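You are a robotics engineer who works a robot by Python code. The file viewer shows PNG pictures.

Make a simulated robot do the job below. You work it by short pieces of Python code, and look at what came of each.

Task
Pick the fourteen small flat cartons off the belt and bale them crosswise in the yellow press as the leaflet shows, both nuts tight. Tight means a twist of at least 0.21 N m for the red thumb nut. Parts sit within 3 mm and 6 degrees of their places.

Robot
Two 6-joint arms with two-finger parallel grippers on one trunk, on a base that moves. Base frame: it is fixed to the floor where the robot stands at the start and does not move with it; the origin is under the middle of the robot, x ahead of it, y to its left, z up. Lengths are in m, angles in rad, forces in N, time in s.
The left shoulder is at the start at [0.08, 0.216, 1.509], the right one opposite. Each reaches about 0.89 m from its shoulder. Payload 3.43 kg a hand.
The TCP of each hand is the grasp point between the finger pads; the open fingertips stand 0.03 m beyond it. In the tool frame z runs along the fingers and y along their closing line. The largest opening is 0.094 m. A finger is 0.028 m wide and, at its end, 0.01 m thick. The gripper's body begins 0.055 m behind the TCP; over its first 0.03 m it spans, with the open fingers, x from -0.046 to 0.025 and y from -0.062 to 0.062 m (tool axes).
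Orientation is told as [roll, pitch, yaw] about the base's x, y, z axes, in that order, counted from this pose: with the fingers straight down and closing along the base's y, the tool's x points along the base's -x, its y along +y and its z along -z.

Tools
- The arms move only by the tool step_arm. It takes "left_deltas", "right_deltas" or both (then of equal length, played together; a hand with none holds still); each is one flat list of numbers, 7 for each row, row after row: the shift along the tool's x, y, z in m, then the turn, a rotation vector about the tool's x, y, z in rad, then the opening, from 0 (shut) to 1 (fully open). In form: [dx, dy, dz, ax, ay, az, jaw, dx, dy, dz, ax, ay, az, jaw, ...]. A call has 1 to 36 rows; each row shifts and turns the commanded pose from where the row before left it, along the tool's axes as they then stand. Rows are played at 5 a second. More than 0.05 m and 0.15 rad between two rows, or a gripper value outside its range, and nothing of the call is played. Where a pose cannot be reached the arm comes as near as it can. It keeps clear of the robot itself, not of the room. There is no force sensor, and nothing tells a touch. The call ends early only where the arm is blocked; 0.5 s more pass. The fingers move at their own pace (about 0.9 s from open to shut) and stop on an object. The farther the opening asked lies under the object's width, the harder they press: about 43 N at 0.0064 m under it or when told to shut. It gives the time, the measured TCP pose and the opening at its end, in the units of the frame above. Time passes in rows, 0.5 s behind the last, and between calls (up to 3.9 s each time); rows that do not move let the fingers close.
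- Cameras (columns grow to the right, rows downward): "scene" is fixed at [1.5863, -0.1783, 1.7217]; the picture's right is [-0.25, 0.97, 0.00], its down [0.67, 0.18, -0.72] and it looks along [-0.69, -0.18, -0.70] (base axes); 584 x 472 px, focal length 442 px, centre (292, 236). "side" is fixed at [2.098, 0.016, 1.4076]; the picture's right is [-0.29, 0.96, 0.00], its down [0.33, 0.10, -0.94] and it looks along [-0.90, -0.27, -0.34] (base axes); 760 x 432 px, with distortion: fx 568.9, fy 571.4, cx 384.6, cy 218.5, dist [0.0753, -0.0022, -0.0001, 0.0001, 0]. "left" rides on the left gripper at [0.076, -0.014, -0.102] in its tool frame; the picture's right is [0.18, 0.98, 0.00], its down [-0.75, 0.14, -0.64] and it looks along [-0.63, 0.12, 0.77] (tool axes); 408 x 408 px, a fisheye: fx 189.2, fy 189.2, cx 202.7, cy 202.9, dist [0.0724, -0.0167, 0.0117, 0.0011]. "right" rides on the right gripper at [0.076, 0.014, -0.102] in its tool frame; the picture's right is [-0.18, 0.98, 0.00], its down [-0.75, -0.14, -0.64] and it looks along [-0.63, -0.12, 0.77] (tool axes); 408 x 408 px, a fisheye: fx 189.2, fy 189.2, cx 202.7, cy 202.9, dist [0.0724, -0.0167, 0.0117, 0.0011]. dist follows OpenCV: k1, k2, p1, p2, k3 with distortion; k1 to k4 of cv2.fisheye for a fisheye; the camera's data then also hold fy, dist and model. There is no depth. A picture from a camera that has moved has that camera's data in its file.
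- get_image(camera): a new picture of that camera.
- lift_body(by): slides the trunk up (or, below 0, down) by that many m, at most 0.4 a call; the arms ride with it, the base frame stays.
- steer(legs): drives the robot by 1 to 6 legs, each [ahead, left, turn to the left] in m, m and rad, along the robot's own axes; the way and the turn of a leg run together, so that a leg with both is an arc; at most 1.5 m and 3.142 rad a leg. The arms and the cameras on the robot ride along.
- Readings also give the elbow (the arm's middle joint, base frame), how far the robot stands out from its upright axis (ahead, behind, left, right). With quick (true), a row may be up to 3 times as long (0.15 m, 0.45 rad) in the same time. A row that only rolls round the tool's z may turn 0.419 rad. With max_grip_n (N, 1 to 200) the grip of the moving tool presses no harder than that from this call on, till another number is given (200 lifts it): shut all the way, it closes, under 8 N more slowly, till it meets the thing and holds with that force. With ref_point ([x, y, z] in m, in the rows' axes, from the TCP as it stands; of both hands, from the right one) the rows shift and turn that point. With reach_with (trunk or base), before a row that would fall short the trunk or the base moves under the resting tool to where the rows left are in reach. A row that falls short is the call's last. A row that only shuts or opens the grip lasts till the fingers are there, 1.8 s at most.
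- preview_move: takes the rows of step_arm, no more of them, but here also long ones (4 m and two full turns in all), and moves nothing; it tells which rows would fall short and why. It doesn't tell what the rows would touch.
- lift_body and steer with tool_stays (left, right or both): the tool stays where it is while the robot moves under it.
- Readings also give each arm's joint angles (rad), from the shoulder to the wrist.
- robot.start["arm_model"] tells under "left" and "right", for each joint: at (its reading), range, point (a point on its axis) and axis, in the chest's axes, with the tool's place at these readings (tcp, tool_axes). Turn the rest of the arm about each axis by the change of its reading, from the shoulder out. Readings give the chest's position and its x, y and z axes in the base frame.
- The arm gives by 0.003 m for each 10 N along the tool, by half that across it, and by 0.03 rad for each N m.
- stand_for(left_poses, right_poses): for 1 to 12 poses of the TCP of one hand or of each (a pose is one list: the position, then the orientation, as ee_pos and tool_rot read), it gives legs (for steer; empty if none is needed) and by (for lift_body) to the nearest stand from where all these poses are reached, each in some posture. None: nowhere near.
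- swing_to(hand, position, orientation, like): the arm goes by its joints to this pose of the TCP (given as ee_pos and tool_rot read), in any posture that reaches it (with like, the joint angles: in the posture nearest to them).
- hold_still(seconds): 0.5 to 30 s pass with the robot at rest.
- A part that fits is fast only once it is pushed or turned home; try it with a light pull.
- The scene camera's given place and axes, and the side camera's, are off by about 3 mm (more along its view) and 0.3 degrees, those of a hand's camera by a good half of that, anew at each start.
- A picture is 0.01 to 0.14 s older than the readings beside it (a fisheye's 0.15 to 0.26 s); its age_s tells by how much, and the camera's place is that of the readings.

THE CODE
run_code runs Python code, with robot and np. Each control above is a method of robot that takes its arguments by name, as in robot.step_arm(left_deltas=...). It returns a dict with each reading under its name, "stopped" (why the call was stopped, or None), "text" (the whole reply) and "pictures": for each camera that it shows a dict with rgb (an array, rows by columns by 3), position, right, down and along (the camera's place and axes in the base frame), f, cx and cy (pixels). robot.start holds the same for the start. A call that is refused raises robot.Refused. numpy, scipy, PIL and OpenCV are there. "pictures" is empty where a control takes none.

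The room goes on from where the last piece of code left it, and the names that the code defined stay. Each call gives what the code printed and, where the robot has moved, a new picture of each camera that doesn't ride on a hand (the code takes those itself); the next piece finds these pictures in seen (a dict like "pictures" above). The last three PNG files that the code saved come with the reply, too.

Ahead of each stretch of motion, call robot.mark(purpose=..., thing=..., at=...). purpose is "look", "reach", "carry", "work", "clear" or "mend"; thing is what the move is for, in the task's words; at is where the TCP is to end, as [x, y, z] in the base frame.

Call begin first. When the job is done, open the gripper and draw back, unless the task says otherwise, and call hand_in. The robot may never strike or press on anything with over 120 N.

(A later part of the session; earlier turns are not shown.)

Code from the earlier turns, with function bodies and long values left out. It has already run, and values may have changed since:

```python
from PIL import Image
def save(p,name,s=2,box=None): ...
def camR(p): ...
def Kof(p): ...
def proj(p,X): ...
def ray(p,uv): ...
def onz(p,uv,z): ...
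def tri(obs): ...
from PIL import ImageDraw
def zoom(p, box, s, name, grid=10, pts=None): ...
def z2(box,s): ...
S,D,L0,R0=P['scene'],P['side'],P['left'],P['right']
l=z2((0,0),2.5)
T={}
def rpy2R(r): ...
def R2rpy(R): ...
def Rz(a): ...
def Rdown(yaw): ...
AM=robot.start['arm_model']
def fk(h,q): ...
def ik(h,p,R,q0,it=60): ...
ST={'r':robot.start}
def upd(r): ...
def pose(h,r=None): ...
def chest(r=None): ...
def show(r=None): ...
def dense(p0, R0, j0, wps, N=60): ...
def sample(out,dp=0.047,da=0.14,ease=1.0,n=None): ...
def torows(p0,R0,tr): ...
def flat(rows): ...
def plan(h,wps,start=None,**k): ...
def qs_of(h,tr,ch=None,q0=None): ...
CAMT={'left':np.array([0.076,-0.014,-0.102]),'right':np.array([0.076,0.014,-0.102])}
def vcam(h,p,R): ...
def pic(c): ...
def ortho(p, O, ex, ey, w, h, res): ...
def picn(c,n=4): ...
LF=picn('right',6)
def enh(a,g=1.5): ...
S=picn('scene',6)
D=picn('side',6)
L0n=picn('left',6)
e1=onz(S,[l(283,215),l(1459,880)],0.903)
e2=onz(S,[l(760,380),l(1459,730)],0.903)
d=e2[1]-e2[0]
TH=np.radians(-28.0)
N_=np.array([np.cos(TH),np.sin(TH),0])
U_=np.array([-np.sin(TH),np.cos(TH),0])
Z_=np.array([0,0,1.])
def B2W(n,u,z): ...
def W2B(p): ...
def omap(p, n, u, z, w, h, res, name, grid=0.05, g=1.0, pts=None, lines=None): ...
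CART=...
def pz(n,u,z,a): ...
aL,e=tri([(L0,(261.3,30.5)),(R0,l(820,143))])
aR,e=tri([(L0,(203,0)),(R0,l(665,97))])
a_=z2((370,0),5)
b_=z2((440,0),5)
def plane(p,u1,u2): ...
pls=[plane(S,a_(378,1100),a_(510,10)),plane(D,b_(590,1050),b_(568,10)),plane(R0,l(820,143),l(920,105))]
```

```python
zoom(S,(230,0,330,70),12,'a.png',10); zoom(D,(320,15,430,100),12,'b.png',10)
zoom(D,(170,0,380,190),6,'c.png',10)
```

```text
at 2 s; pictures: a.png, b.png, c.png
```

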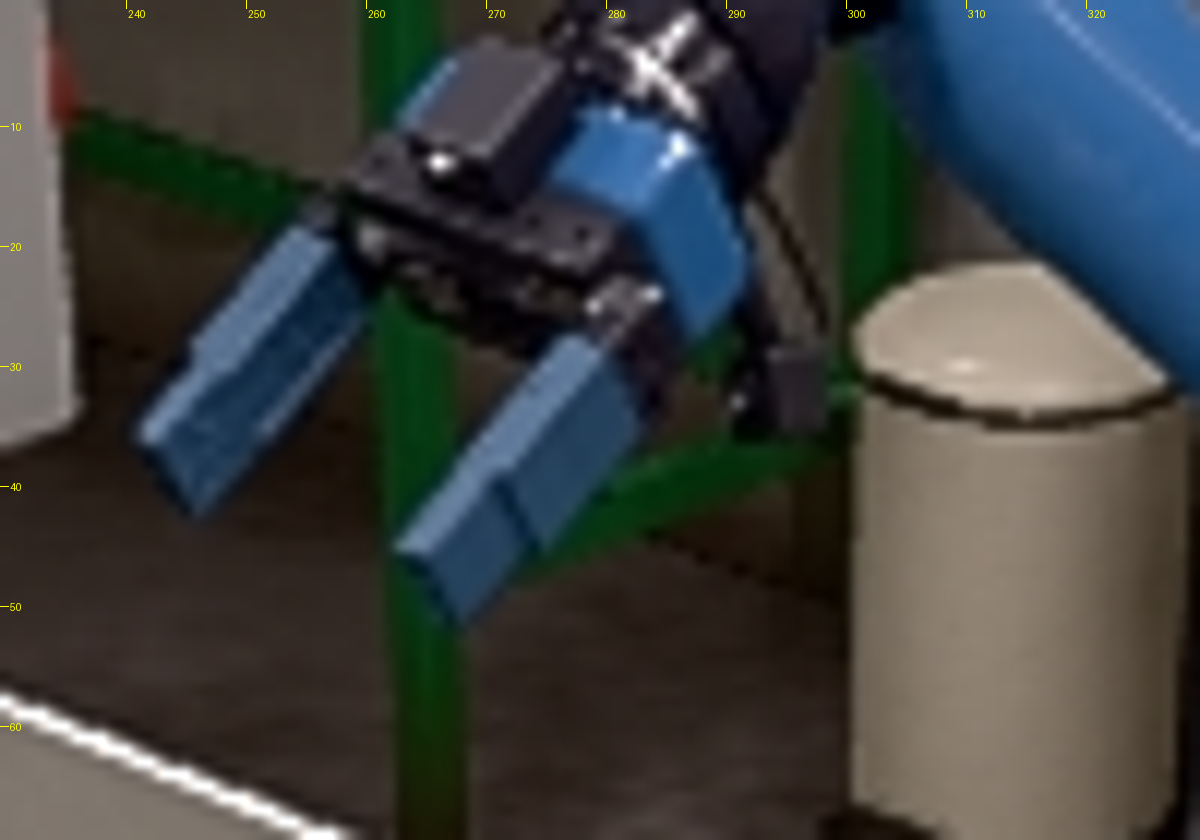

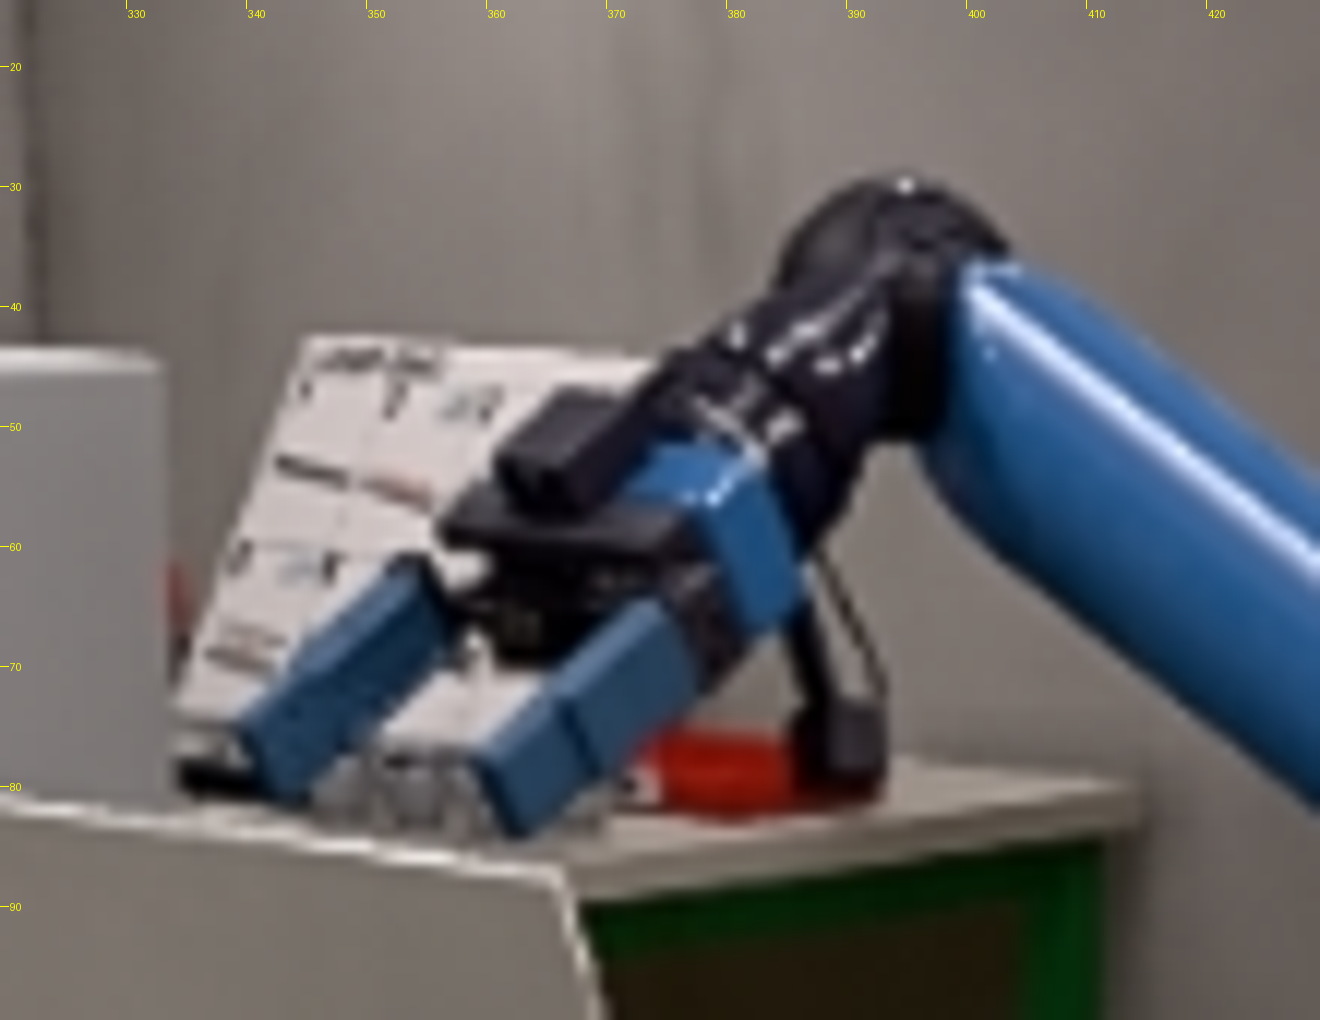

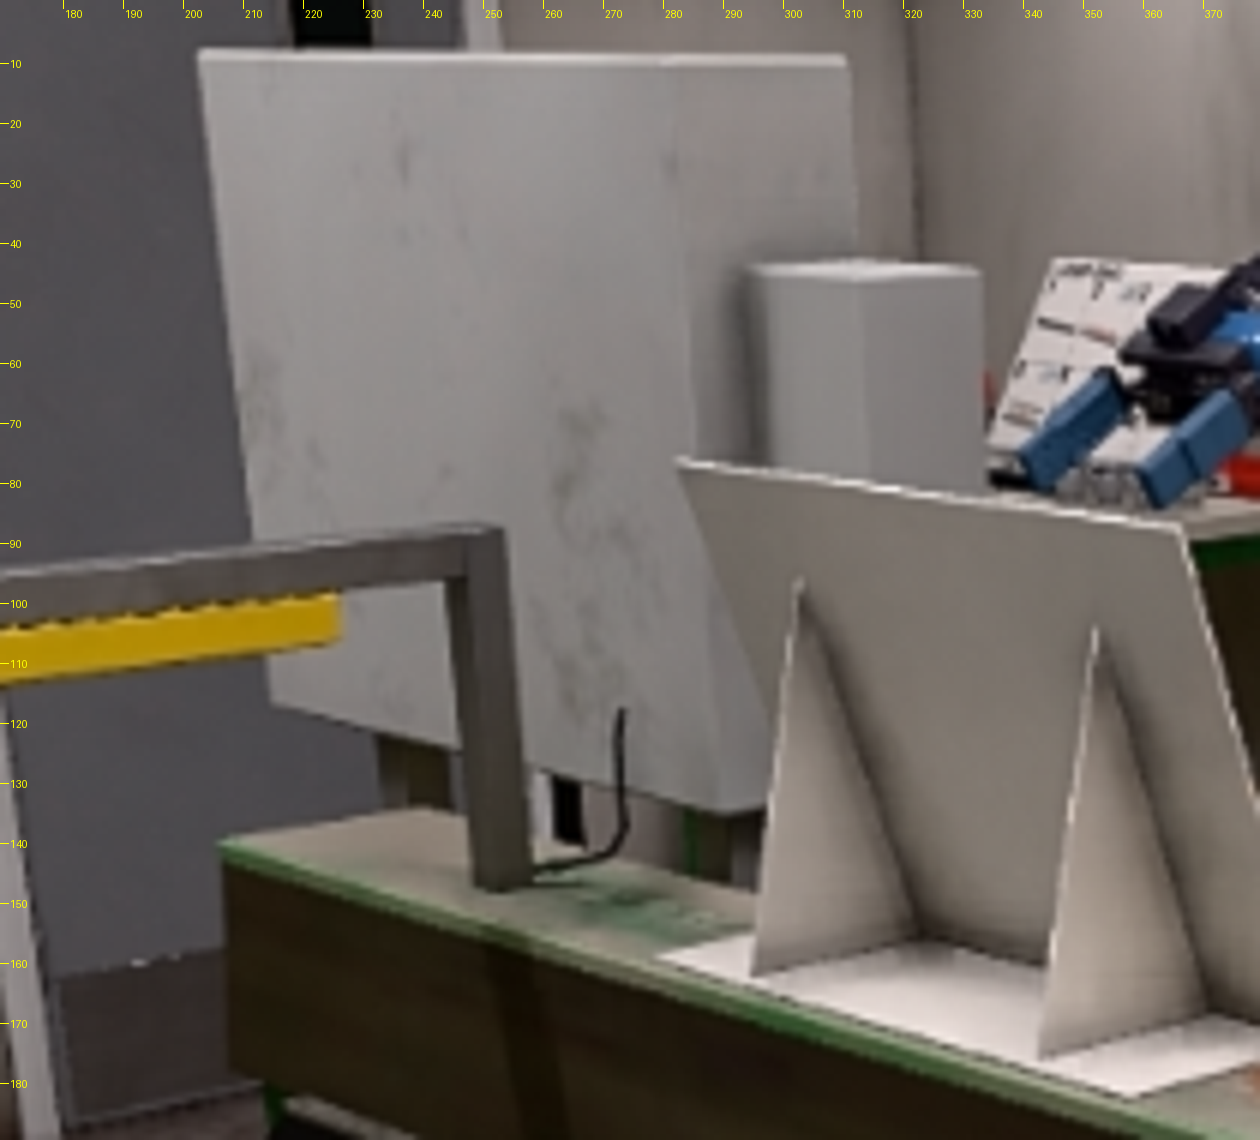

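```python
zoom(S,(60,0,260,150),7,'a.png',10); zoom(R0,(0,20,140,150),8,'b.png',10); zoom(LF,(0,60,110,360),4,'c.png',20)
```

```text
at 2 s; pictures: a.png, b.png, c.png
```

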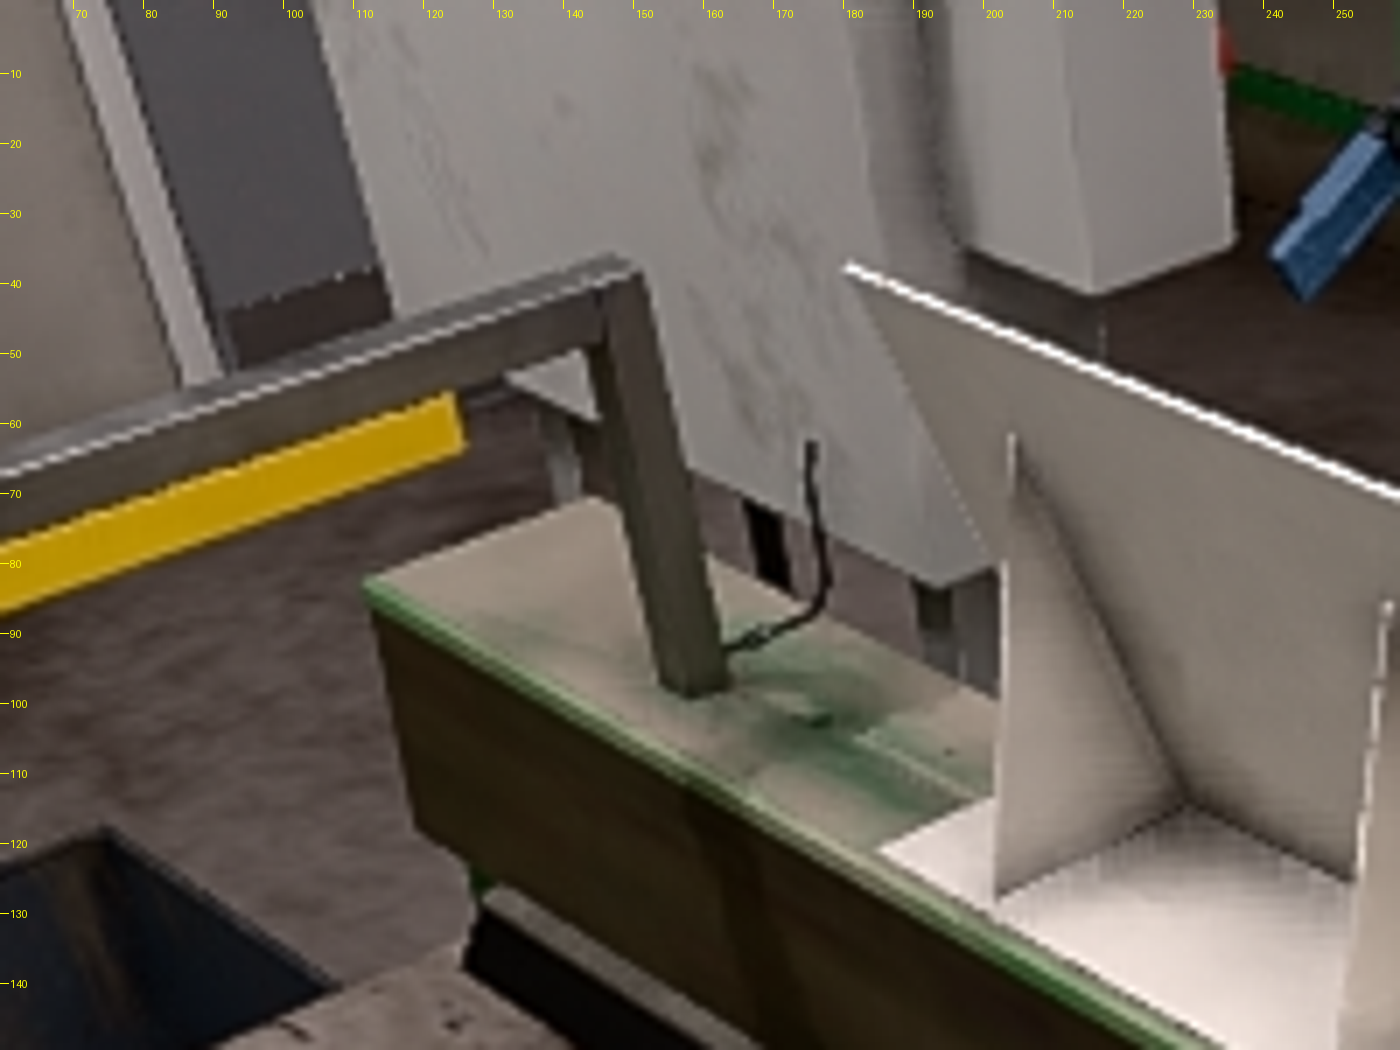

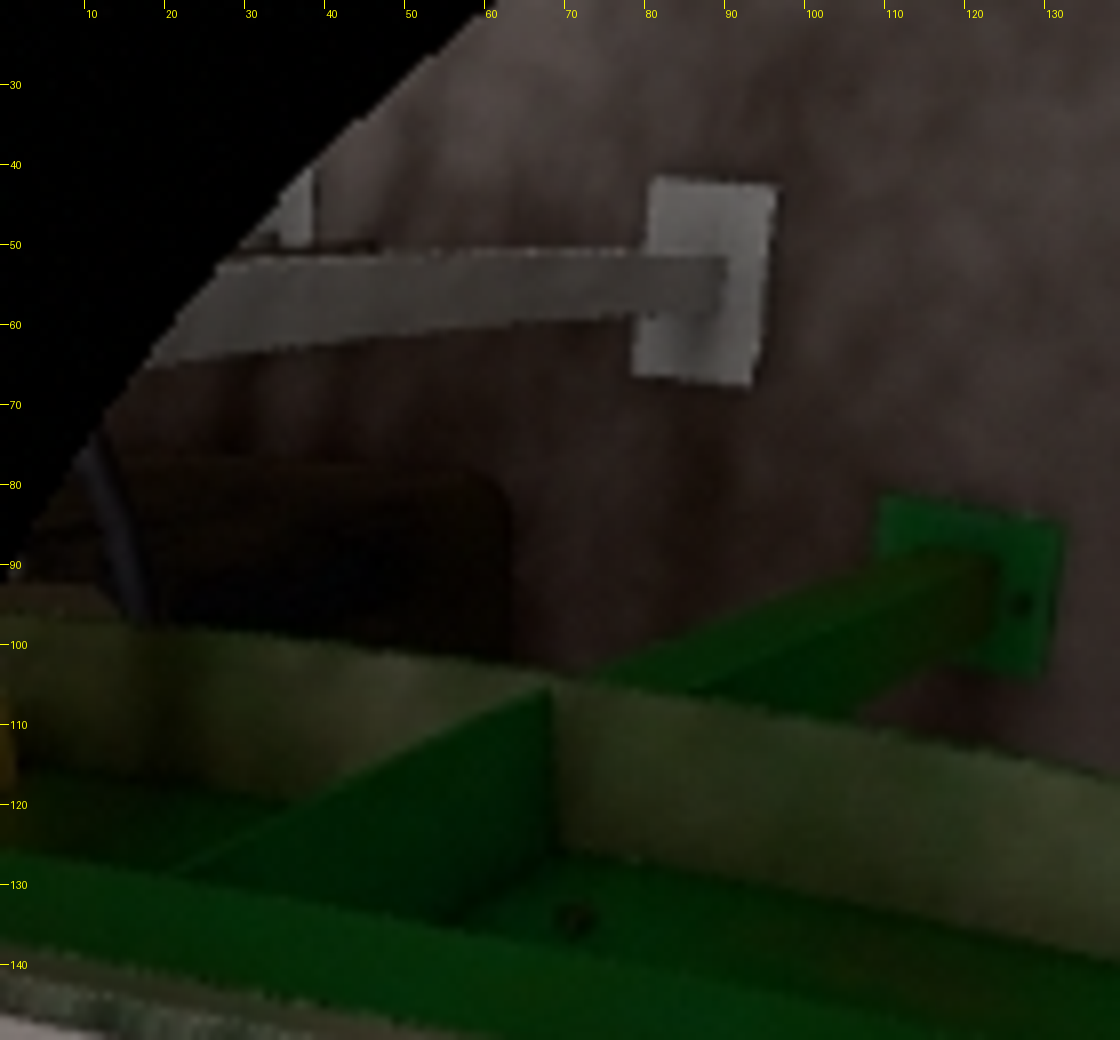

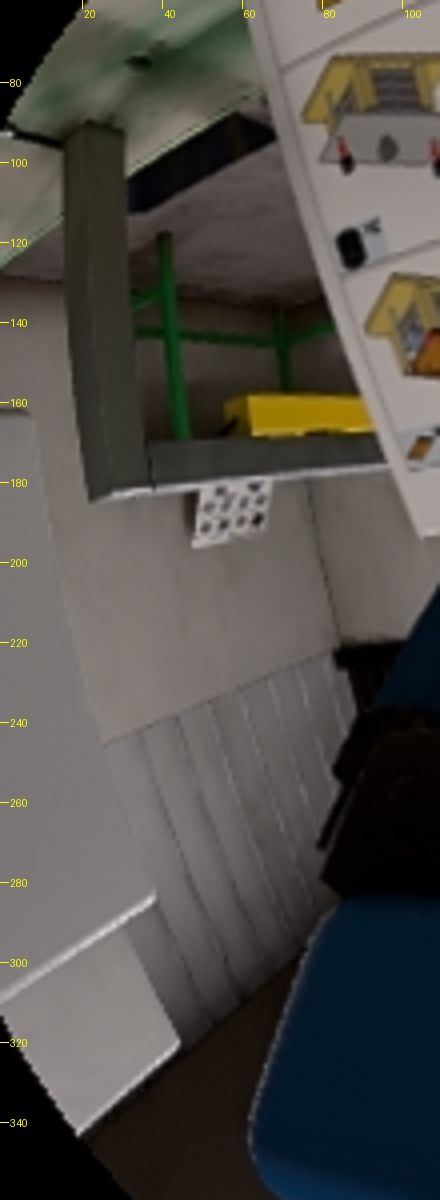

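```python
a_=z2((60,0),7); b_=z2((170,0),6); c_=z2((0,60),4)
for k,o in {'cabBL_near':[(S,a_(938,588)),(D,b_(722,812))],'gantry top':[(S,a_(640,272)),(D,b_(503,530))],'gantry foot':[(S,a_(690,698)),(D,b_(487,890))],'gantry foot2':[(S,a_(733,685)),(D,b_(535,885))],
 'yellow top':[(S,a_(452,394)),(D,b_(338,595))],'yellow bot':[(S,a_(466,448)),(D,b_(342,640))],'cabtop':[(D,b_(672,62)),(LF,c_(105,745))],
 'boxtop':[(D,b_(865,280)),(LF,c_(157,900))],'boxtop2':[(D,b_(755,268)),(LF,c_(157,900))],'button':[(S,a_(1226,50)),(D,b_(988,395))],'ledge end':[(S,a_(362,582)),(D,b_(220,845))]}.items():
    X,e=tri(o); print(k,W2B(X),e)
def onplane(p,uv,n,c):
    d=ray(p,uv); o=np.array(p['position']); t=(c-o@n)/(d@n); return o+d*t[:,None]
for u in(-0.85,): print('cab front top',W2B(onplane(D,[b_(846,60),b_(672,62)],U_,u)))
for u in(-0.75,-0.78): print('box',W2B(onplane(S,[a_(1095,295),a_(1237,243)],U_,u)),W2B(onplane(D,[b_(865,280),b_(980,272)],U_,u)))
```

```text
cabBL_near [ 0.5345 -0.8164  0.9471] [0.8, 0.8]
gantry top [ 0.6339 -0.8893  1.127 ] [1.05, 0.98]
gantry foot [ 0.6616 -0.8928  0.9029] [1.87, 1.87]
gantry foot2 [ 0.6352 -0.8837  0.9039] [1.03, 1.03]
yellow top [ 0.7491 -0.8947  1.0976] [1.17, 1.1]
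yellow bot [ 0.75   -0.8935  1.071 ] [1.2, 1.14]
cabtop [ 0.5502 -0.8261  1.3251] [22.01, 39.48]
boxtop [ 0.4903 -0.7039  1.279 ] [0.11, 0.29]
boxtop2 [ 0.5232 -0.7622  1.2932] [2.81, 6.23]
button [ 0.3623 -0.737   1.2025] [1.28, 1.2]
ledge end [ 0.6969 -1.1741  0.8934] [1.0, 0.99]
cab front top [[ 0.3814 -0.85    1.4   ]
 [ 0.5158 -0.85    1.3984]]
box [[ 0.4492 -0.75    1.0998]
 [ 0.3489 -0.75    1.0999]] [[ 0.4538 -0.75    1.2752]
 [ 0.3606 -0.75    1.2764]]
box [[ 0.426  -0.78    1.0858]
 [ 0.3234 -0.78    1.0859]] [[ 0.4299 -0.78    1.2729]
 [ 0.3352 -0.78    1.2741]]
at 2 s; pictures: none, as the robot has not moved
```

```python
c_=z2((160,0),8)
print(tri([(L0,c_(285,161)),(R0,l(636,147))]),tri([(L0,c_(128,48)),(R0,l(573,120))]),tri([(L0,c_(940,40)),(R0,l(833,60))]))
for z in (0.05,0.1,0.15): print(z,onz(L0,[c_(128,48),c_(285,161),c_(886,315),c_(1060,287),c_(970,322)],z)[:,:2].tolist(),onz(R0,[l(566,52),l(573,120),l(636,147)],z)[:,:2].round(3).tolist())
for z in (0.15,0.2): print(z,onz(L0,[c_(560,225),c_(830,295),c_(1080,240),c_(1165,60)],z)[:,:2].round(3).tolist(),onz(R0,[l(574,30),l(600,110),l(720,152),l(880,100)],z)[:,:2].round(3).tolist())
a_=z2((370,0),5); b_=z2((440,0),5)
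for nm,pls in {'colL':[plane(S,a_(175,1000),a_(415,10)),plane(D,b_(415,1010),b_(518,10))],'colR':[plane(S,a_(330,1080),a_(625,10)),plane(D,b_(620,1050),b_(722,10))]}.items():
  for z in(0.9,1.3):
    A_=np.array([p[0][:2] for p in pls]); b=np.array([p[1]-p[0][2]*z for p in pls]); print(nm,z,np.linalg.solve(A_,b),[(round(float((b[i]-A_[i,0]*x)/A_[i,1]),3)) for i in(0,1) for x in(-0.1,0)])
def arm_spheres(h,q,jaw=1.0):
    # chest frame: spheres for arm, points for the hand
    p,R,pts,axs=fk(h,q); sh=pts[1]; el=pts[3]; wr=pts[5]
    du=(pts[2]-sh)/np.linalg.norm(pts[2]-sh); df=(wr-pts[4])/np.linalg.norm(wr-pts[4])
    Ss=[(sh+du*t,0.054 if t<0.13 else 0.048) for t in np.linspace(0,0.30,9)]+[(el,0.048)]+[(pts[4]+df*t,0.044) for t in np.linspace(-0.03,0.216,8)]
    Ss+=[(p-R[:,2]*t,0.038) for t in(0.165,0.125)]
    Ss+=[(p+R@np.array([0,y,-0.08]),0.028) for y in(-0.037,0,0.037)]+[(p+R@np.array([-0.032,0,-0.08]),0.02)]
    Ss+=[(p+R@(CAMT[h]+np.array([0.009,0,-0.01])),0.022)]
    w=jaw*0.047+0.006
    Ss+=[(p+R@np.array([0,s*w,z]),0.013) for s in(-1,1) for z in(-0.04,-0.01,0.017)]
    return np.array([s[0] for s in Ss]),np.array([s[1] for s in Ss])
def overlay(p,name,s=2,box=None):
    box=box or (0,0,p['rgb'].shape[1],p['rgb'].shape[0])
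    im=Image.fromarray(p['rgb']).crop(box); im=im.resize((im.width*s,im.height*s),Image.BICUBIC); d=ImageDraw.Draw(im); cp,cR=chest()
    for h in('left','right'):
        C_,r_=arm_spheres(h,ST['r'][h+'_joint angles'],ST['r'][h+'_gripper_width']/0.094); C_=C_@cR.T+cp
        for c,rr,uv in zip(C_,r_,proj(p,C_)):
            k=p['f']*rr/((c-p['position'])@p['along'])*s; x,y=(uv-box[:2]+.5)*s; d.ellipse([x-k,y-k,x+k,y+k],outline=(255,255,0))
    im.save(name)
overlay(D,'a.png',4,(320,0,680,160))
```

```text
(array([ 0.2243, -0.1913,  0.1765]), [0.11, 0.12]) (array([ 0.1652, -0.2945,  0.1685]), [0.12, 0.12]) (array([0.0826, 0.1432, 0.2691]), [0.05, 0.06])
0.05 [[0.13399434289480933, -0.3151941251000465], [0.19674375777702763, -0.20057441460317793], [0.19960063252729288, 0.2152763837186604], [0.13585545185755632, 0.3308235228307497], [0.18388159001904936, 0.27460008429776317]] [[0.021, -0.27], [0.156, -0.278], [0.224, -0.16]]
0.1 [[0.1473761232906065, -0.3065597514250127], [0.2074564860723476, -0.19681540079615206], [0.2101918433938478, 0.20134714578932564], [0.14915806981342383, 0.31197947677244464], [0.19514141179620592, 0.2581475073391174]] [[0.031, -0.277], [0.16, -0.285], [0.224, -0.173]]
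0.15 [[0.16075790368640358, -0.29792537774997885], [0.21816921436766754, -0.19305638698912622], [0.22078305426040276, 0.18741790785999088], [0.16246068776929118, 0.2931354307141397], [0.20640123357336243, 0.2416949303804716]] [[0.041, -0.284], [0.163, -0.292], [0.225, -0.185]]
0.15 [[0.224, -0.023], [0.22, 0.149], [0.128, 0.297], [-0.009, 0.319]] [[0.004, -0.264], [0.151, -0.242], [0.243, -0.024], [0.129, 0.335]]
0.2 [[0.234, -0.028], [0.231, 0.137], [0.143, 0.278], [0.012, 0.299]] [[0.016, -0.273], [0.155, -0.251], [0.242, -0.045], [0.135, 0.295]]
colL 0.9 [-0.0473 -0.0752] [-0.072, -0.078, -0.077, -0.073]
colL 1.3 [-0.0379 -0.0718] [-0.068, -0.074, -0.074, -0.07]
colR 0.9 [-0.1151  0.071 ] [0.069, 0.055, 0.071, 0.069]
colR 1.3 [-0.0995  0.0617] [0.062, 0.048, 0.062, 0.06]
at 2 s; pictures: a.png
```

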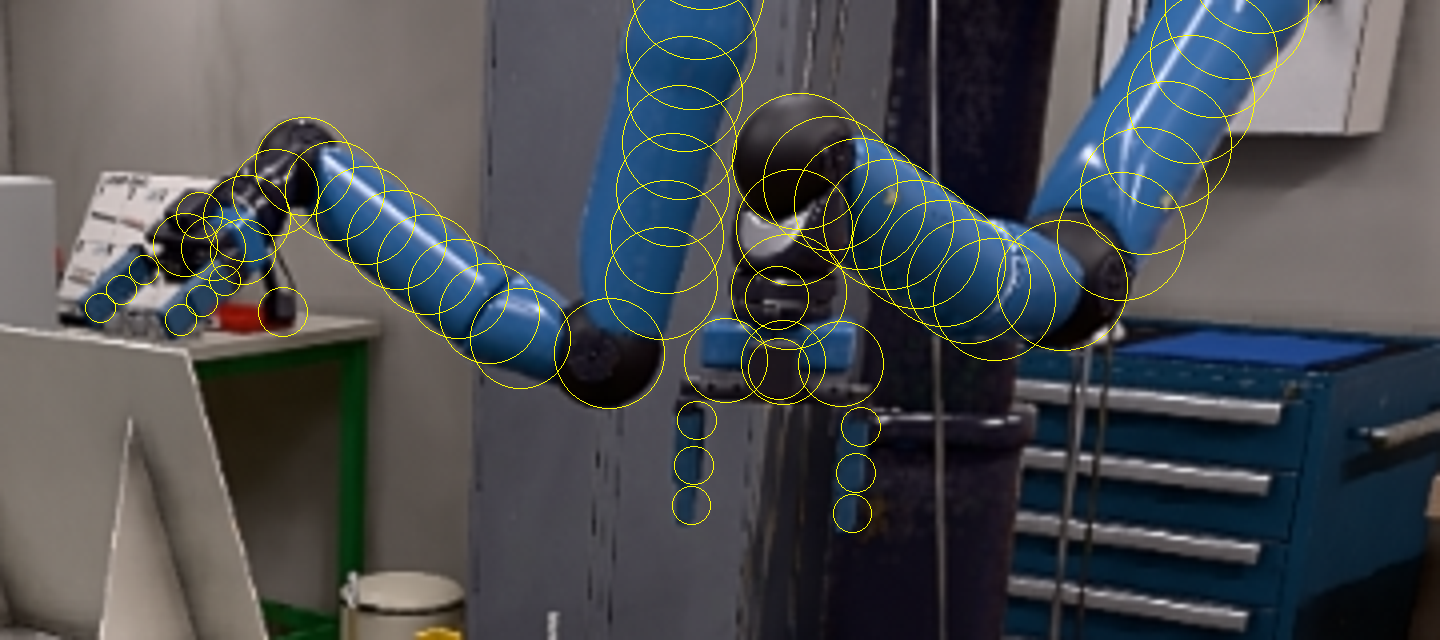

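```python
from scipy.spatial import cKDTree
print('rear anchors',onz(S,[a_(405,1112),a_(138,988)],0.29))
def boxpts(n0,n1,u0,u1,z0,z1,s=0.008):
    g=[np.linspace(a,b,max(2,int((b-a)/s)+1)) for a,b in((n0,n1),(u0,u1),(z0,z1))]; out=[]
    for ax in range(3):
        for v in(g[ax][0],g[ax][-1]):
            gg=list(g); gg[ax]=[v]; out.append(np.array(np.meshgrid(*gg)).reshape(3,-1).T)
    return np.vstack(out)
OB={}
OB['ledge']=np.vstack([boxpts(.538,.707,-1.17,1.2,.868,.904,.01),boxpts(.608,.707,-1.17,1.2,.47,.87,.015)])
OB['leaflet']=np.array([[.546+.109*t,u,.905+.287*t] for t in np.linspace(0,1,60) for u in np.linspace(-.678,-.252,70)]+[[(.55+.085*t)*(1-s)+(.69-.055*t)*s,u,.905+.23*t] for t in np.linspace(0,1,40) for s in np.linspace(0,1,15) for u in(-.34,-.59)])
PC=np.array([0.621,-0.0215])
OB['rods']=np.vstack([boxpts(PC[0]-.003,PC[0]+.003,PC[1]+s*.091-.003,PC[1]+s*.091+.003,.914,1.044,.004) for s in(-1,1)])
OB['posts']=np.vstack([boxpts(PC[0]+a*.064-.002,PC[0]+a*.064+.002,PC[1]+b*.055-.011,PC[1]+b*.055+.011,.914,.992,.005) for a in(-1,1) for b in(-1,1)]+[boxpts(PC[0]+a*.055-.011,PC[0]+a*.055+.011,PC[1]+b*.064-.002,PC[1]+b*.064+.002,.914,.992,.005) for a in(-1,1) for b in(-1,1)])
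OB['tray']=np.vstack([boxpts(.55,.69,.2,.54,.904,.93),boxpts(.6,.635,.305,.34,.92,.95)])
OB['cabinet']=np.vstack([boxpts(.35,.53,-1.35,-.82,.9,1.41,.015),boxpts(.33,.49,-.85,-.71,1.08,1.29,.015),boxpts(.44,.49,-.93,-.88,0,.9,.015),boxpts(.39,.53,-.96,-.86,0,.01,.015)])
OB['gantry']=np.vstack([boxpts(.63,1.4,-.92,-.88,1.068,1.13,.012),boxpts(.63,.67,-.92,-.88,.9,1.13,.012)])
OB['legs']=np.vstack([boxpts(.615,.68,s*.685-.035,s*.685+.035,0,.47,.015) for s in(-1,1)]+[boxpts(.588,.7,s*.685-.08,s*.685+.08,0,.01,.015) for s in(-1,1)])
OB['junk']=np.vstack([boxpts(.95,1.03,.1,.34,.7,.765,.012),boxpts(.81,.95,-.42,-.31,.7,.76,.012),boxpts(1.07,1.21,-.47,-.30,.7,.80,.012),boxpts(1.15,1.25,.33,.42,.7,.85,.012)])
def mktree():
    global OBP,OBN,TREE
    OBP=np.vstack(list(OB.values())); OBN=np.concatenate([[k]*len(v) for k,v in OB.items()]); TREE=cKDTree(OBP)
mktree()
def arm_spheres(h,q,jaw=1.0):
    p,R,pts,axs=fk(h,q); sh=pts[1]; el=pts[3]; wr=pts[5]
    du=(pts[2]-sh)/np.linalg.norm(pts[2]-sh); df=(wr-pts[4])/np.linalg.norm(wr-pts[4])
    Ss=[(sh+0.75*(el-sh)*t+0.25*du*t*0.364,0.056 if t<0.35 else 0.05) for t in np.linspace(0,0.88,12)]+[(el,0.048)]+[(pts[4]+df*t,0.042) for t in np.linspace(-0.02,0.216,10)]
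    Ss+=[(p-R[:,2]*t,0.038) for t in(0.165,0.125)]
    Ss+=[(p+R@np.array([0,y,-0.08]),0.028) for y in(-0.037,0,0.037)]+[(p+R@np.array([-0.032,0,-0.08]),0.02)]
    Ss+=[(p+R@(CAMT[h]+np.array([0.007,0,-0.007])),0.02)]
    w=jaw*0.047+0.006
    Ss+=[(p+R@np.array([0,s*w,z]),0.013) for s in(-1,1) for z in(-0.04,-0.01,0.017)]
    return np.array([s[0] for s in Ss]),np.array([s[1] for s in Ss])
NARM=23
def body_pts():
    o=[]
    for cx,cy,a0 in((.105,.185,0),(-.215,.185,90),(-.215,-.185,180),(.105,-.185,270)):
        for a in np.radians(np.linspace(a0,a0+90,8)): o.append([cx+.13*np.cos(a),cy+.13*np.sin(a)])
    o=np.array(o+[o[0]]); o=np.vstack([np.linspace(o[i],o[i+1],max(2,int(np.linalg.norm(o[i+1]-o[i])/0.025))) for i in range(len(o)-1)])
    return np.c_[o,np.full(len(o),0.02)]
BASEP=body_pts()
ANCH=np.array([[.226,.101,.29],[.153,-.165,.29],[-.3,.13,.29],[-.26,-.17,.29]])
def body_spheres(zs):
    C_=[BASEP]; r_=[np.zeros(len(BASEP))]
    C_.append(np.array([[-.08,0,z] for z in np.arange(.3,zs,.04)])); r_.append(np.full(len(C_[-1]),.08))
    for a in ANCH:
        d=a[:2]-[-.08,0]; an=np.arctan2(d[1],d[0])
        for da in(-.75,.75):
            top=np.array([-.08+.1*np.cos(an+da),.1*np.sin(an+da),1.45]); C_.append(np.linspace(a,top,50)); r_.append(np.full(50,.005))
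    C_.append(np.array([[x,y,zs+z] for x in(-.15,-.05,.06) for y in(-.216,-.1,0,.1,.216) for z in(.08,.2)])); r_.append(np.full(len(C_[-1]),.08))
    return np.vstack(C_),np.concatenate(r_)
def clear(Cb,r_):
    d,i=TREE.query(Cb); k=np.argmin(d-r_); return float((d-r_)[k]),str(OBN[i[k]]),int(k)
def body_clear(st,zs=1.509):
    C_,r_=body_spheres(zs); return clear(C_@Rz(st[2]).T+[st[0],st[1],0],r_)
for ph in(-90,-75,-60,-45,-30,0,30,45,60):
    print(ph,[(n,round(body_clear((n,0,np.radians(ph)))[0],3)) for n in(.34,.36,.38,.4,.42)],[round(n+.08*np.cos(np.radians(ph))+.216*abs(np.sin(np.radians(ph))),3) for n in(.38,)])
```

```text
rear anchors [[-0.1265  0.1586  0.29  ]
 [-0.2512 -0.1062  0.29  ]]
-90 [(0.34, 0.08), (0.36, 0.06), (0.38, 0.04), (0.4, 0.021), (0.42, 0.001)] [np.float64(0.596)]
-75 [(0.34, 0.077), (0.36, 0.057), (0.38, 0.037), (0.4, 0.018), (0.42, -0.001)] [np.float64(0.609)]
-60 [(0.34, 0.062), (0.36, 0.042), (0.38, 0.023), (0.4, 0.005), (0.42, -0.002)] [np.float64(0.607)]
-45 [(0.34, 0.057), (0.36, 0.037), (0.38, 0.018), (0.4, -0.0), (0.42, -0.001)] [np.float64(0.589)]
-30 [(0.34, 0.052), (0.36, 0.033), (0.38, 0.016), (0.4, 0.001), (0.42, -0.001)] [np.float64(0.557)]
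0 [(0.34, 0.069), (0.36, 0.05), (0.38, 0.031), (0.4, 0.013), (0.42, -0.002)] [np.float64(0.46)]
30 [(0.34, 0.079), (0.36, 0.059), (0.38, 0.04), (0.4, 0.021), (0.42, 0.003)] [np.float64(0.557)]
45 [(0.34, 0.066), (0.36, 0.046), (0.38, 0.027), (0.4, 0.009), (0.42, -0.001)] [np.float64(0.589)]
60 [(0.34, 0.055), (0.36, 0.036), (0.38, 0.017), (0.4, -0.001), (0.42, -0.001)] [np.float64(0.607)]
at 2 s; pictures: none, as the robot has not moved
```

```python
ANCH=np.array([[.226,.101,.29],[.153,-.165,.29],[-.127,.159,.29],[-.25,-.11,.29]])
SH={'left':np.array([.0797,.2158,0]),'right':np.array([.0797,-.2155,0])}
L1,L2=0.3644,0.3196; O1,O2=0.1019,0.1158
def aik(h,p,R,q7ref=0):
    # analytic first guess (chest frame), elbow-down branch, then polish
    w=p-0.205*R[:,2]-SH[h]; az=np.arctan2(w[1],w[0]); r=np.hypot(w[0],w[1]); d=np.linalg.norm(w)
    if d>L1+L2-1e-4: return None
    bend=np.pi-np.arccos(np.clip((L1**2+L2**2-d*d)/(2*L1*L2),-1,1)); a1=np.arctan2(r,-w[2])-np.arctan2(L2*np.sin(bend),L1+L2*np.cos(bend))
    q=np.array([az if h=='left' else -az,a1-O1,0,bend+O1+O2,0,0,0]); q[5]=-(q[1]+q[3])
    yaw=np.arctan2(-R[1,0],-R[0,0]); q[6]=(yaw-az-q7ref+np.pi)%(2*np.pi)-np.pi+q7ref
    return q
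for h in('left','right'):
    p,R=pose(h,robot.start); print(aik(h,p-[0,0,1.509],R),robot.start[h+'_joint angles'])
def inrange(h,q,m=0.03):
    rg=np.array(AM[h]['range']); k=[0,1,3,4,5,6]; return np.all(q[k]>rg[k,0]+m)and np.all(q[k]<rg[k,1]-m)
def fast_arm(sh,w):
    d=w-sh; r=np.hypot(d[0],d[1]); e=np.array([d[0]/r,d[1]/r,0]); dd=np.linalg.norm(d)
    if dd>L1+L2-1e-4: return None
    bend=np.pi-np.arccos((L1**2+L2**2-dd*dd)/(2*L1*L2)); a1=np.arctan2(r,-d[2])-np.arctan2(L2*np.sin(bend),L1+L2*np.cos(bend))
    v=lambda a:e*np.sin(a)-Z_*np.cos(a); el=sh+L1*v(a1); t=np.linspace(0,.88,12)[:,None]
    C_=np.vstack([sh+t*L1*(0.75*v(a1)+0.25*v(a1-O1)),el,w-np.linspace(.236,0,10)[:,None]*v(a1+bend+O2)])
    return C_,np.r_[np.where(t[:,0]<.35,.056,.05),.048,np.full(10,.042)],np.arctan2(e[1],e[0]),a1-O1,bend+O1+O2
ZG=0.7005+0.03
def best_pick(h,st,k,minq4=0.5):
    n,u,_=CART[k]; sh2=Rz(st[2])@SH[h]+[st[0],st[1],0]; best=None
    for zs in np.arange(1.509,1.1,-0.01):
        f=fast_arm(sh2+zs*Z_,np.array([n,u,ZG+.205]))
        if f is None or f[4]<minq4: continue
        if abs((f[2]-st[2]+np.pi)%(2*np.pi)-np.pi)>1.83: return None
        c=clear(f[0],f[1]); return (round(c[0],3),c[1],round(zs,3),round(f[4],2))
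for h,phs in(('right',(30,40,50,60)),('left',(-45,-60,-75,-90))):
    for k in['B6','B7','B8','O5','O6','O4']:
        res=[]
        for ph in phs:
            for u in np.arange(-.6,.45,.025):
                st=(0.38,u,np.radians(ph)); b=best_pick(h,st,k)
                if b and body_clear(st,b[2])[0]>0.012: res.append((b,ph,round(float(u),3)))
        res.sort(key=lambda x:-x[0][0]); print(h,k); 
        for x in res[:3]: print('    ',[float(v) if not isinstance(v,str) else v for v in x[0]],x[1:])
```

```text
[-0.6153  0.6099  0.      1.3831  0.     -1.993   0.6143] [-0.614, 0.607, 0.0, 1.389, 0.0, -1.997, 0.614]
[ 0.7569 -0.097   0.      1.9749  0.     -1.878   0.7579] [0.756, -0.098, 0.0, 1.976, 0.0, -1.878, -0.756]
right B6
     [0.013, 'leaflet', 1.399, 0.58] (50, -0.4)
     [0.011, 'leaflet', 1.389, 0.57] (50, -0.375)
     [0.011, 'leaflet', 1.379, 0.53] (50, -0.35)
right B7
     [0.002, 'leaflet', 1.509, 0.5] (50, -0.4)
     [0.001, 'leaflet', 1.489, 0.51] (50, -0.35)
     [-0.001, 'leaflet', 1.499, 0.52] (50, -0.375)
right B8
     [-0.019, 'leaflet', 1.459, 0.54] (50, -0.375)
     [-0.022, 'leaflet', 1.439, 0.58] (50, -0.35)
     [-0.024, 'leaflet', 1.469, 0.61] (50, -0.4)
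right O5
     [0.053, 'leaflet', 1.219, 0.53] (50, 0.025)
     [0.042, 'leaflet', 1.209, 0.57] (40, 0.05)
     [0.032, 'leaflet', 1.259, 0.51] (50, 0.0)
right O6
     [0.029, 'leaflet', 1.249, 0.54] (40, 0.125)
     [0.022, 'leaflet', 1.289, 0.53] (40, 0.1)
     [0.018, 'leaflet', 1.239, 0.56] (30, 0.15)
right O4
     [0.067, 'posts', 1.509, 0.57] (60, 0.075)
     [0.066, 'posts', 1.489, 0.55] (60, 0.125)
     [0.065, 'posts', 1.499, 0.57] (60, 0.1)
left B6
     [0.024, 'leaflet', 1.389, 0.52] (-75, -0.4)
     [0.012, 'leaflet', 1.369, 0.58] (-75, -0.375)
     [0.01, 'leaflet', 1.379, 0.54] (-90, -0.35)
left B7
     [0.007, 'leaflet', 1.129, 0.55] (-75, -0.075)
     [0.004, 'leaflet', 1.479, 0.54] (-75, -0.375)
     [0.002, 'leaflet', 1.169, 0.54] (-60, -0.15)
left B8
     [-0.017, 'leaflet', 1.439, 0.6] (-75, -0.4)
     [-0.021, 'leaflet', 1.419, 0.61] (-75, -0.375)
     [-0.023, 'leaflet', 1.409, 0.61] (-60, -0.425)
left O5
     [0.059, 'rods', 1.219, 0.58] (-75, -0.025)
     [0.052, 'leaflet', 1.219, 0.55] (-90, 0.025)
     [0.048, 'rods', 1.209, 0.54] (-45, -0.15)
left O6
     [0.042, 'leaflet', 1.269, 0.5] (-60, -0.025)
     [0.04, 'leaflet', 1.279, 0.57] (-75, 0.025)
     [0.037, 'leaflet', 1.249, 0.51] (-90, 0.1)
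left O4
     [0.068, 'posts', 1.509, 0.56] (-60, 0.0)
     [0.068, 'posts', 1.489, 0.53] (-60, 0.05)
     [0.067, 'posts', 1.509, 0.52] (-45, -0.075)
at 2 s; pictures: none, as the robot has not moved
```

```python
def hull_pts():
    o=[]
    for a0 in(60,180,300):
        c=0.223*np.array([np.cos(np.radians(a0)),np.sin(np.radians(a0))])
        for a in np.radians(np.linspace(a0-60,a0+60,12)): o.append(c+.123*np.array([np.cos(a),np.sin(a)]))
    o=np.array(o+[o[0]]); o=np.vstack([np.linspace(o[i],o[i+1],max(2,int(np.linalg.norm(o[i+1]-o[i])/0.015))) for i in range(len(o)-1)])
    return np.c_[o,np.full(len(o),0.05)]
BASEP=hull_pts()
zoom(R0,(200,0,380,80),7,'a.png',pts=proj(R0,BASEP+[0,0,0.1]))
# upper arm outline in the arm's plane
cp,cR=chest(); p,R,pts,axs=fk('right',ST['r']['right_joint angles']); pts=pts@cR.T+cp; sh,el=pts[1],pts[3]
e=(el-sh)/np.linalg.norm(el-sh); f=np.cross(axs[1],e); 
im=Image.fromarray(enh(ortho(D,(sh+el)/2,f,-e,0.4,0.5,0.0005),1.4)); d=ImageDraw.Draw(im)
for x in(-.05,0,.05): d.line([400+x/.0005,0,400+x/.0005,1000],fill=(255,255,0))
im.save('b.png'); print(f,axs[1])
C_,r_=body_spheres(1.509); k=r_==.005
zoom(D,(480,0,620,220),5,'c.png',pts=proj(D,C_[k][::3]))
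```

```text
[-0.0721 -0.9838  0.1639] [-0.9973  0.073  -0.0002]
at 2 s; pictures: a.png, b.png, c.png
```

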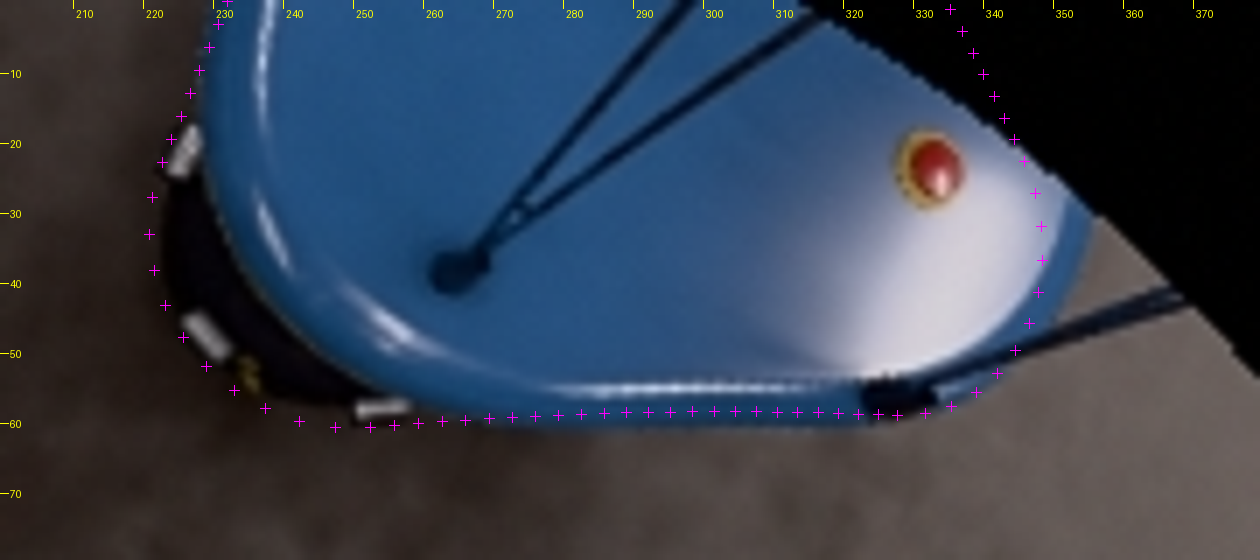

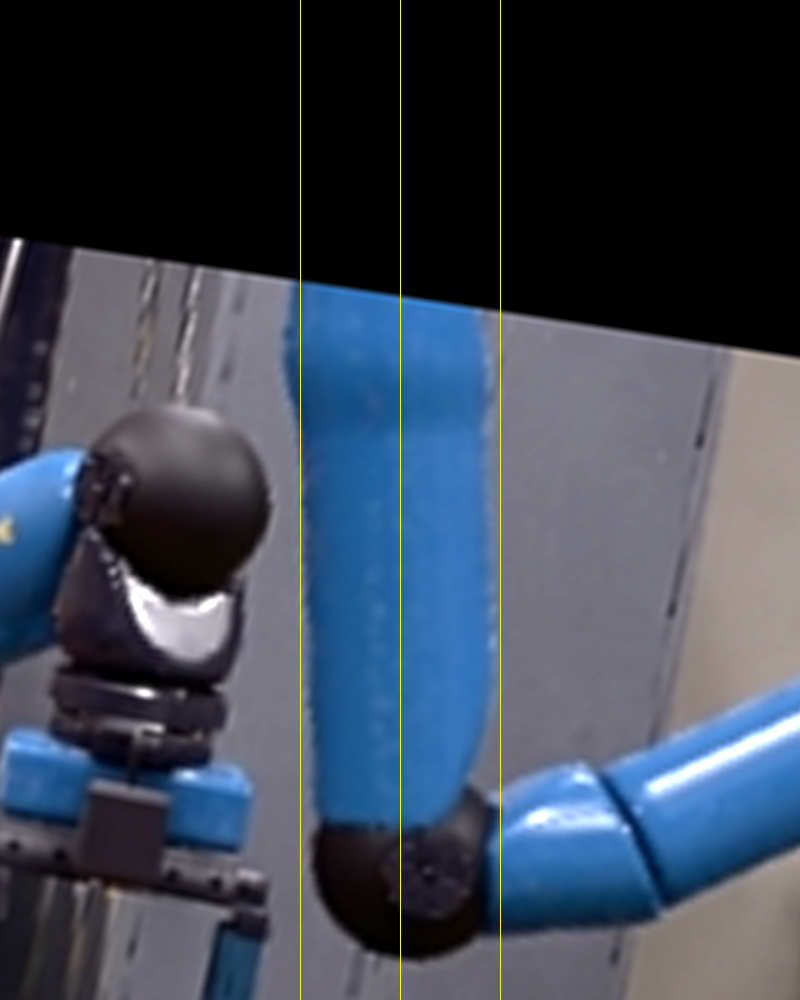

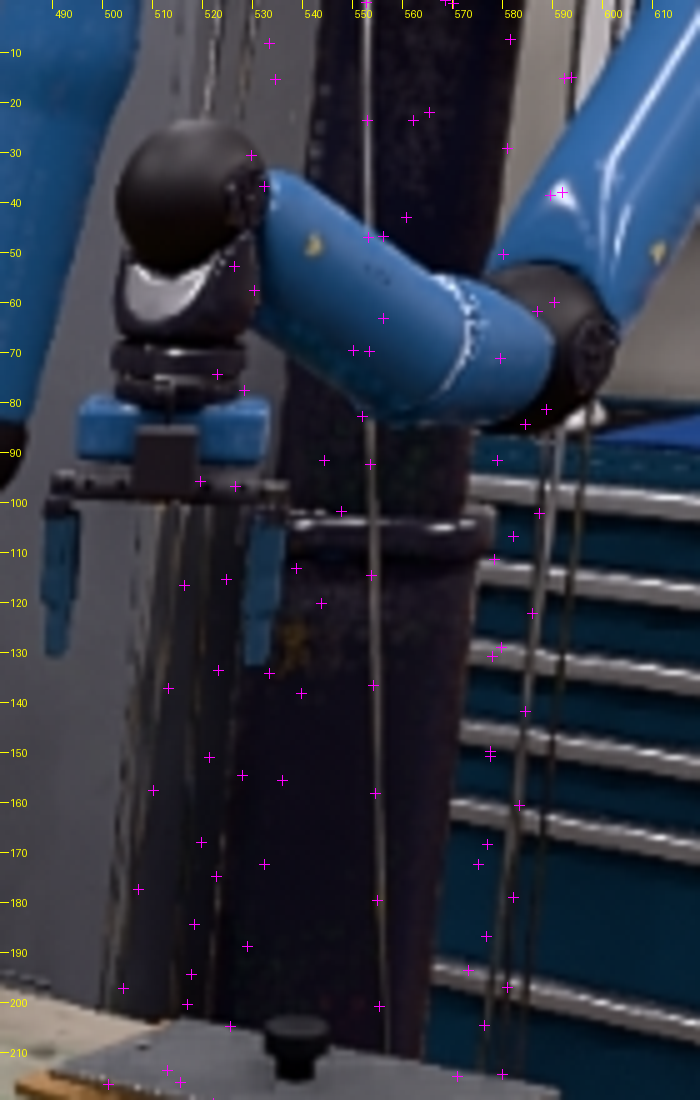

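```python
def body_spheres(zs):
    C_=[BASEP]; r_=[np.zeros(len(BASEP))]
    C_.append(np.array([[-.08,0,z] for z in np.arange(.3,zs,.04)])); r_.append(np.full(len(C_[-1]),.08))
    for a in ANCH:
        d=a[:2]-[-.08,0]; an=np.arctan2(d[1],d[0])
        for da in(-.75,.75):
            top=np.array([-.08+.1*np.cos(an+da),.125*np.sin(an+da),1.45]); C_.append(np.linspace(a,top,50)); r_.append(np.full(50,.003))
    C_.append(np.array([[x,y,zs+z] for x in(-.15,-.05,.06) for y in(-.216,-.1,0,.1,.216) for z in(.08,.2)])); r_.append(np.full(len(C_[-1]),.08))
    return np.vstack(C_),np.concatenate(r_)
TU=np.linspace(0,.88,12)[:,None]; RU=np.where(TU[:,0]<.35,.051,.046); OU=np.where(TU<.35,.007,.002)
def fast_arm(sh,w):
    d=w-sh; r=np.hypot(d[0],d[1]); e=np.array([d[0]/r,d[1]/r,0]); dd=np.linalg.norm(d)
    if dd>L1+L2-1e-4: return None
    bend=np.pi-np.arccos((L1**2+L2**2-dd*dd)/(2*L1*L2)); a1=np.arctan2(r,-d[2])-np.arctan2(L2*np.sin(bend),L1+L2*np.cos(bend))
    v=lambda a:e*np.sin(a)-Z_*np.cos(a); el=sh+L1*v(a1)
    C_=np.vstack([sh+TU*L1*v(a1)+OU*v(a1-np.pi/2),el,w-np.linspace(.236,0,10)[:,None]*v(a1+bend+O2)])
    return C_,np.r_[RU,.046,np.full(10,.04)],np.arctan2(e[1],e[0]),a1-O1,bend+O1+O2
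def arm_spheres(h,q,jaw=1.0):
    p,R,pts,axs=fk(h,q); sh=pts[1]; el=pts[3]; wr=pts[5]
    e=(el-sh)/np.linalg.norm(el-sh); f=np.cross(axs[1],e); df=(wr-pts[4])/np.linalg.norm(wr-pts[4])
    Ss=[(sh+(el-sh)*t-o*f,r) for t,o,r in zip(TU[:,0],OU[:,0],RU)]+[(el,0.046)]+[(pts[4]+df*t,0.04) for t in np.linspace(-0.02,0.216,10)]
    Ss+=[(p-R[:,2]*t,0.038) for t in(0.165,0.125)]
    Ss+=[(p+R@np.array([0,y,-0.08]),0.027) for y in(-0.037,0,0.037)]+[(p+R@np.array([-0.032,0,-0.08]),0.02)]
    Ss+=[(p+R@(CAMT[h]+np.array([0.007,0,-0.007])),0.02)]
    w=jaw*0.047+0.006
    Ss+=[(p+R@np.array([0,s*w,z]),0.013) for s in(-1,1) for z in(-0.04,-0.01,0.017)]
    return np.array([s[0] for s in Ss]),np.array([s[1] for s in Ss])
def wrist_of(k,off=0,tilt=0):
    n,u,a=CART[k]; d=np.array([np.cos(np.radians(a)),np.sin(np.radians(a)),0]); t=np.radians(tilt)
    return np.array([n,u,0.7005])+d*off+0.235*(d*np.sin(t)+Z_*np.cos(t))
def best_pick(h,st,k,q4=0.5,off=0,tilt=0):
    sh2=Rz(st[2])@SH[h]+[st[0],st[1],0]; w=wrist_of(k,off,tilt); r=np.linalg.norm((w-sh2)[:2])
    dd=np.sqrt(L1**2+L2**2+2*L1*L2*np.cos(q4-O1-O2))
    if r>=dd: return None
    zs=min(1.509,w[2]+np.sqrt(dd*dd-r*r)); f=fast_arm(sh2+zs*Z_,w)
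    if abs((f[2]-st[2]+np.pi)%(2*np.pi)-np.pi)>1.82: return None
    c=clear(f[0],f[1]); return (round(c[0],3),c[1],round(float(zs),3),round(float(f[4]),2))
STANDS=[]
for ph in range(-130,91,5):
    for n in np.arange(.30,.421,.01):
        for u in np.arange(-.66,-.3,.01):
            st=(round(float(n),3),round(float(u),3),np.radians(ph)); c=body_clear(st,1.42)
            if c[0]>0.012: STANDS.append((st,c))
print(len(STANDS))
for h in('right','left'):
    for k,off,tilt in[('B6',0,0),('B6',.025,0),('B7',0,0),('B7',.025,0),('B7',.025,15),('B8',0,0),('B8',.025,0),('B8',.025,15),('B8',.025,30),('O5',0,0),('O5',.025,0),('O6',0,0)]:
        res=[(b,st,c) for st,c in STANDS for b in[best_pick(h,st,k,.5,off,tilt)] if b]
        res.sort(key=lambda x:-x[0][0]); b,st,c=res[0]; print(h,k,off,tilt,b,st[:2],round(np.degrees(st[2])),round(c[0],3),c[1])
```

```text
8195
right B6 0 0 (0.043, 'leaflet', 1.432, 0.5) (0.38, -0.48) 55 0.013 ledge
right B6 0.025 0 (0.044, 'leaflet', 1.431, 0.5) (0.38, -0.48) 55 0.013 ledge
right B7 0 0 (0.014, 'leaflet', 1.509, 0.5) (0.38, -0.41) 55 0.013 ledge
right B7 0.025 0 (0.023, 'leaflet', 1.508, 0.5) (0.38, -0.45) 55 0.013 ledge
right B7 0.025 15 (0.035, 'leaflet', 1.468, 0.5) (0.38, -0.48) 55 0.013 ledge
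right B8 0 0 (0.016, 'cabinet', 1.48, 0.5) (0.31, -0.56) 20 0.013 legs
right B8 0.025 0 (0.016, 'cabinet', 1.461, 0.5) (0.31, -0.56) 20 0.013 legs
right B8 0.025 15 (0.03, 'leaflet', 1.477, 0.5) (0.41, -0.53) 20 0.014 legs
right B8 0.025 30 (0.023, 'leaflet', 1.408, 0.5) (0.41, -0.53) 20 0.014 legs
right O5 0 0 (0.041, 'leaflet', 1.495, 0.5) (0.38, -0.48) 55 0.013 ledge
right O5 0.025 0 (0.047, 'leaflet', 1.477, 0.5) (0.38, -0.47) 55 0.013 ledge
right O6 0 0 (0.001, 'ledge', 1.155, 0.5) (0.39, -0.39) -75 0.019 ledge
left B6 0 0 (0.068, 'leaflet', 1.47, 0.5) (0.4, -0.61) -80 0.016 ledge
left B6 0.025 0 (0.069, 'leaflet', 1.464, 0.5) (0.4, -0.61) -80 0.016 ledge
left B7 0 0 (0.029, 'leaflet', 1.506, 0.5) (0.4, -0.39) -80 0.016 ledge
left B7 0.025 0 (0.038, 'leaflet', 1.497, 0.5) (0.4, -0.4) -80 0.016 ledge
left B7 0.025 15 (0.054, 'leaflet', 1.502, 0.5) (0.4, -0.61) -80 0.016 ledge
left B8 0 0 (0.026, 'leaflet', 1.491, 0.5) (0.3, -0.57) -110 0.018 cabinet
left B8 0.025 0 (0.028, 'leaflet', 1.498, 0.5) (0.35, -0.56) -115 0.016 cabinet
left B8 0.025 15 (0.045, 'leaflet', 1.507, 0.5) (0.4, -0.61) -80 0.016 ledge
left B8 0.025 30 (0.045, 'leaflet', 1.446, 0.5) (0.4, -0.61) -80 0.016 ledge
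left O5 0 0 (0.057, 'leaflet', 1.503, 0.5) (0.4, -0.58) -80 0.016 ledge
left O5 0.025 0 (0.063, 'leaflet', 1.486, 0.5) (0.4, -0.58) -80 0.016 ledge
left O6 0 0 (-0.004, 'leaflet', 1.506, 0.5) (0.38, -0.31) -55 0.015 ledge
at 2 s; pictures: none, as the robot has not moved
```

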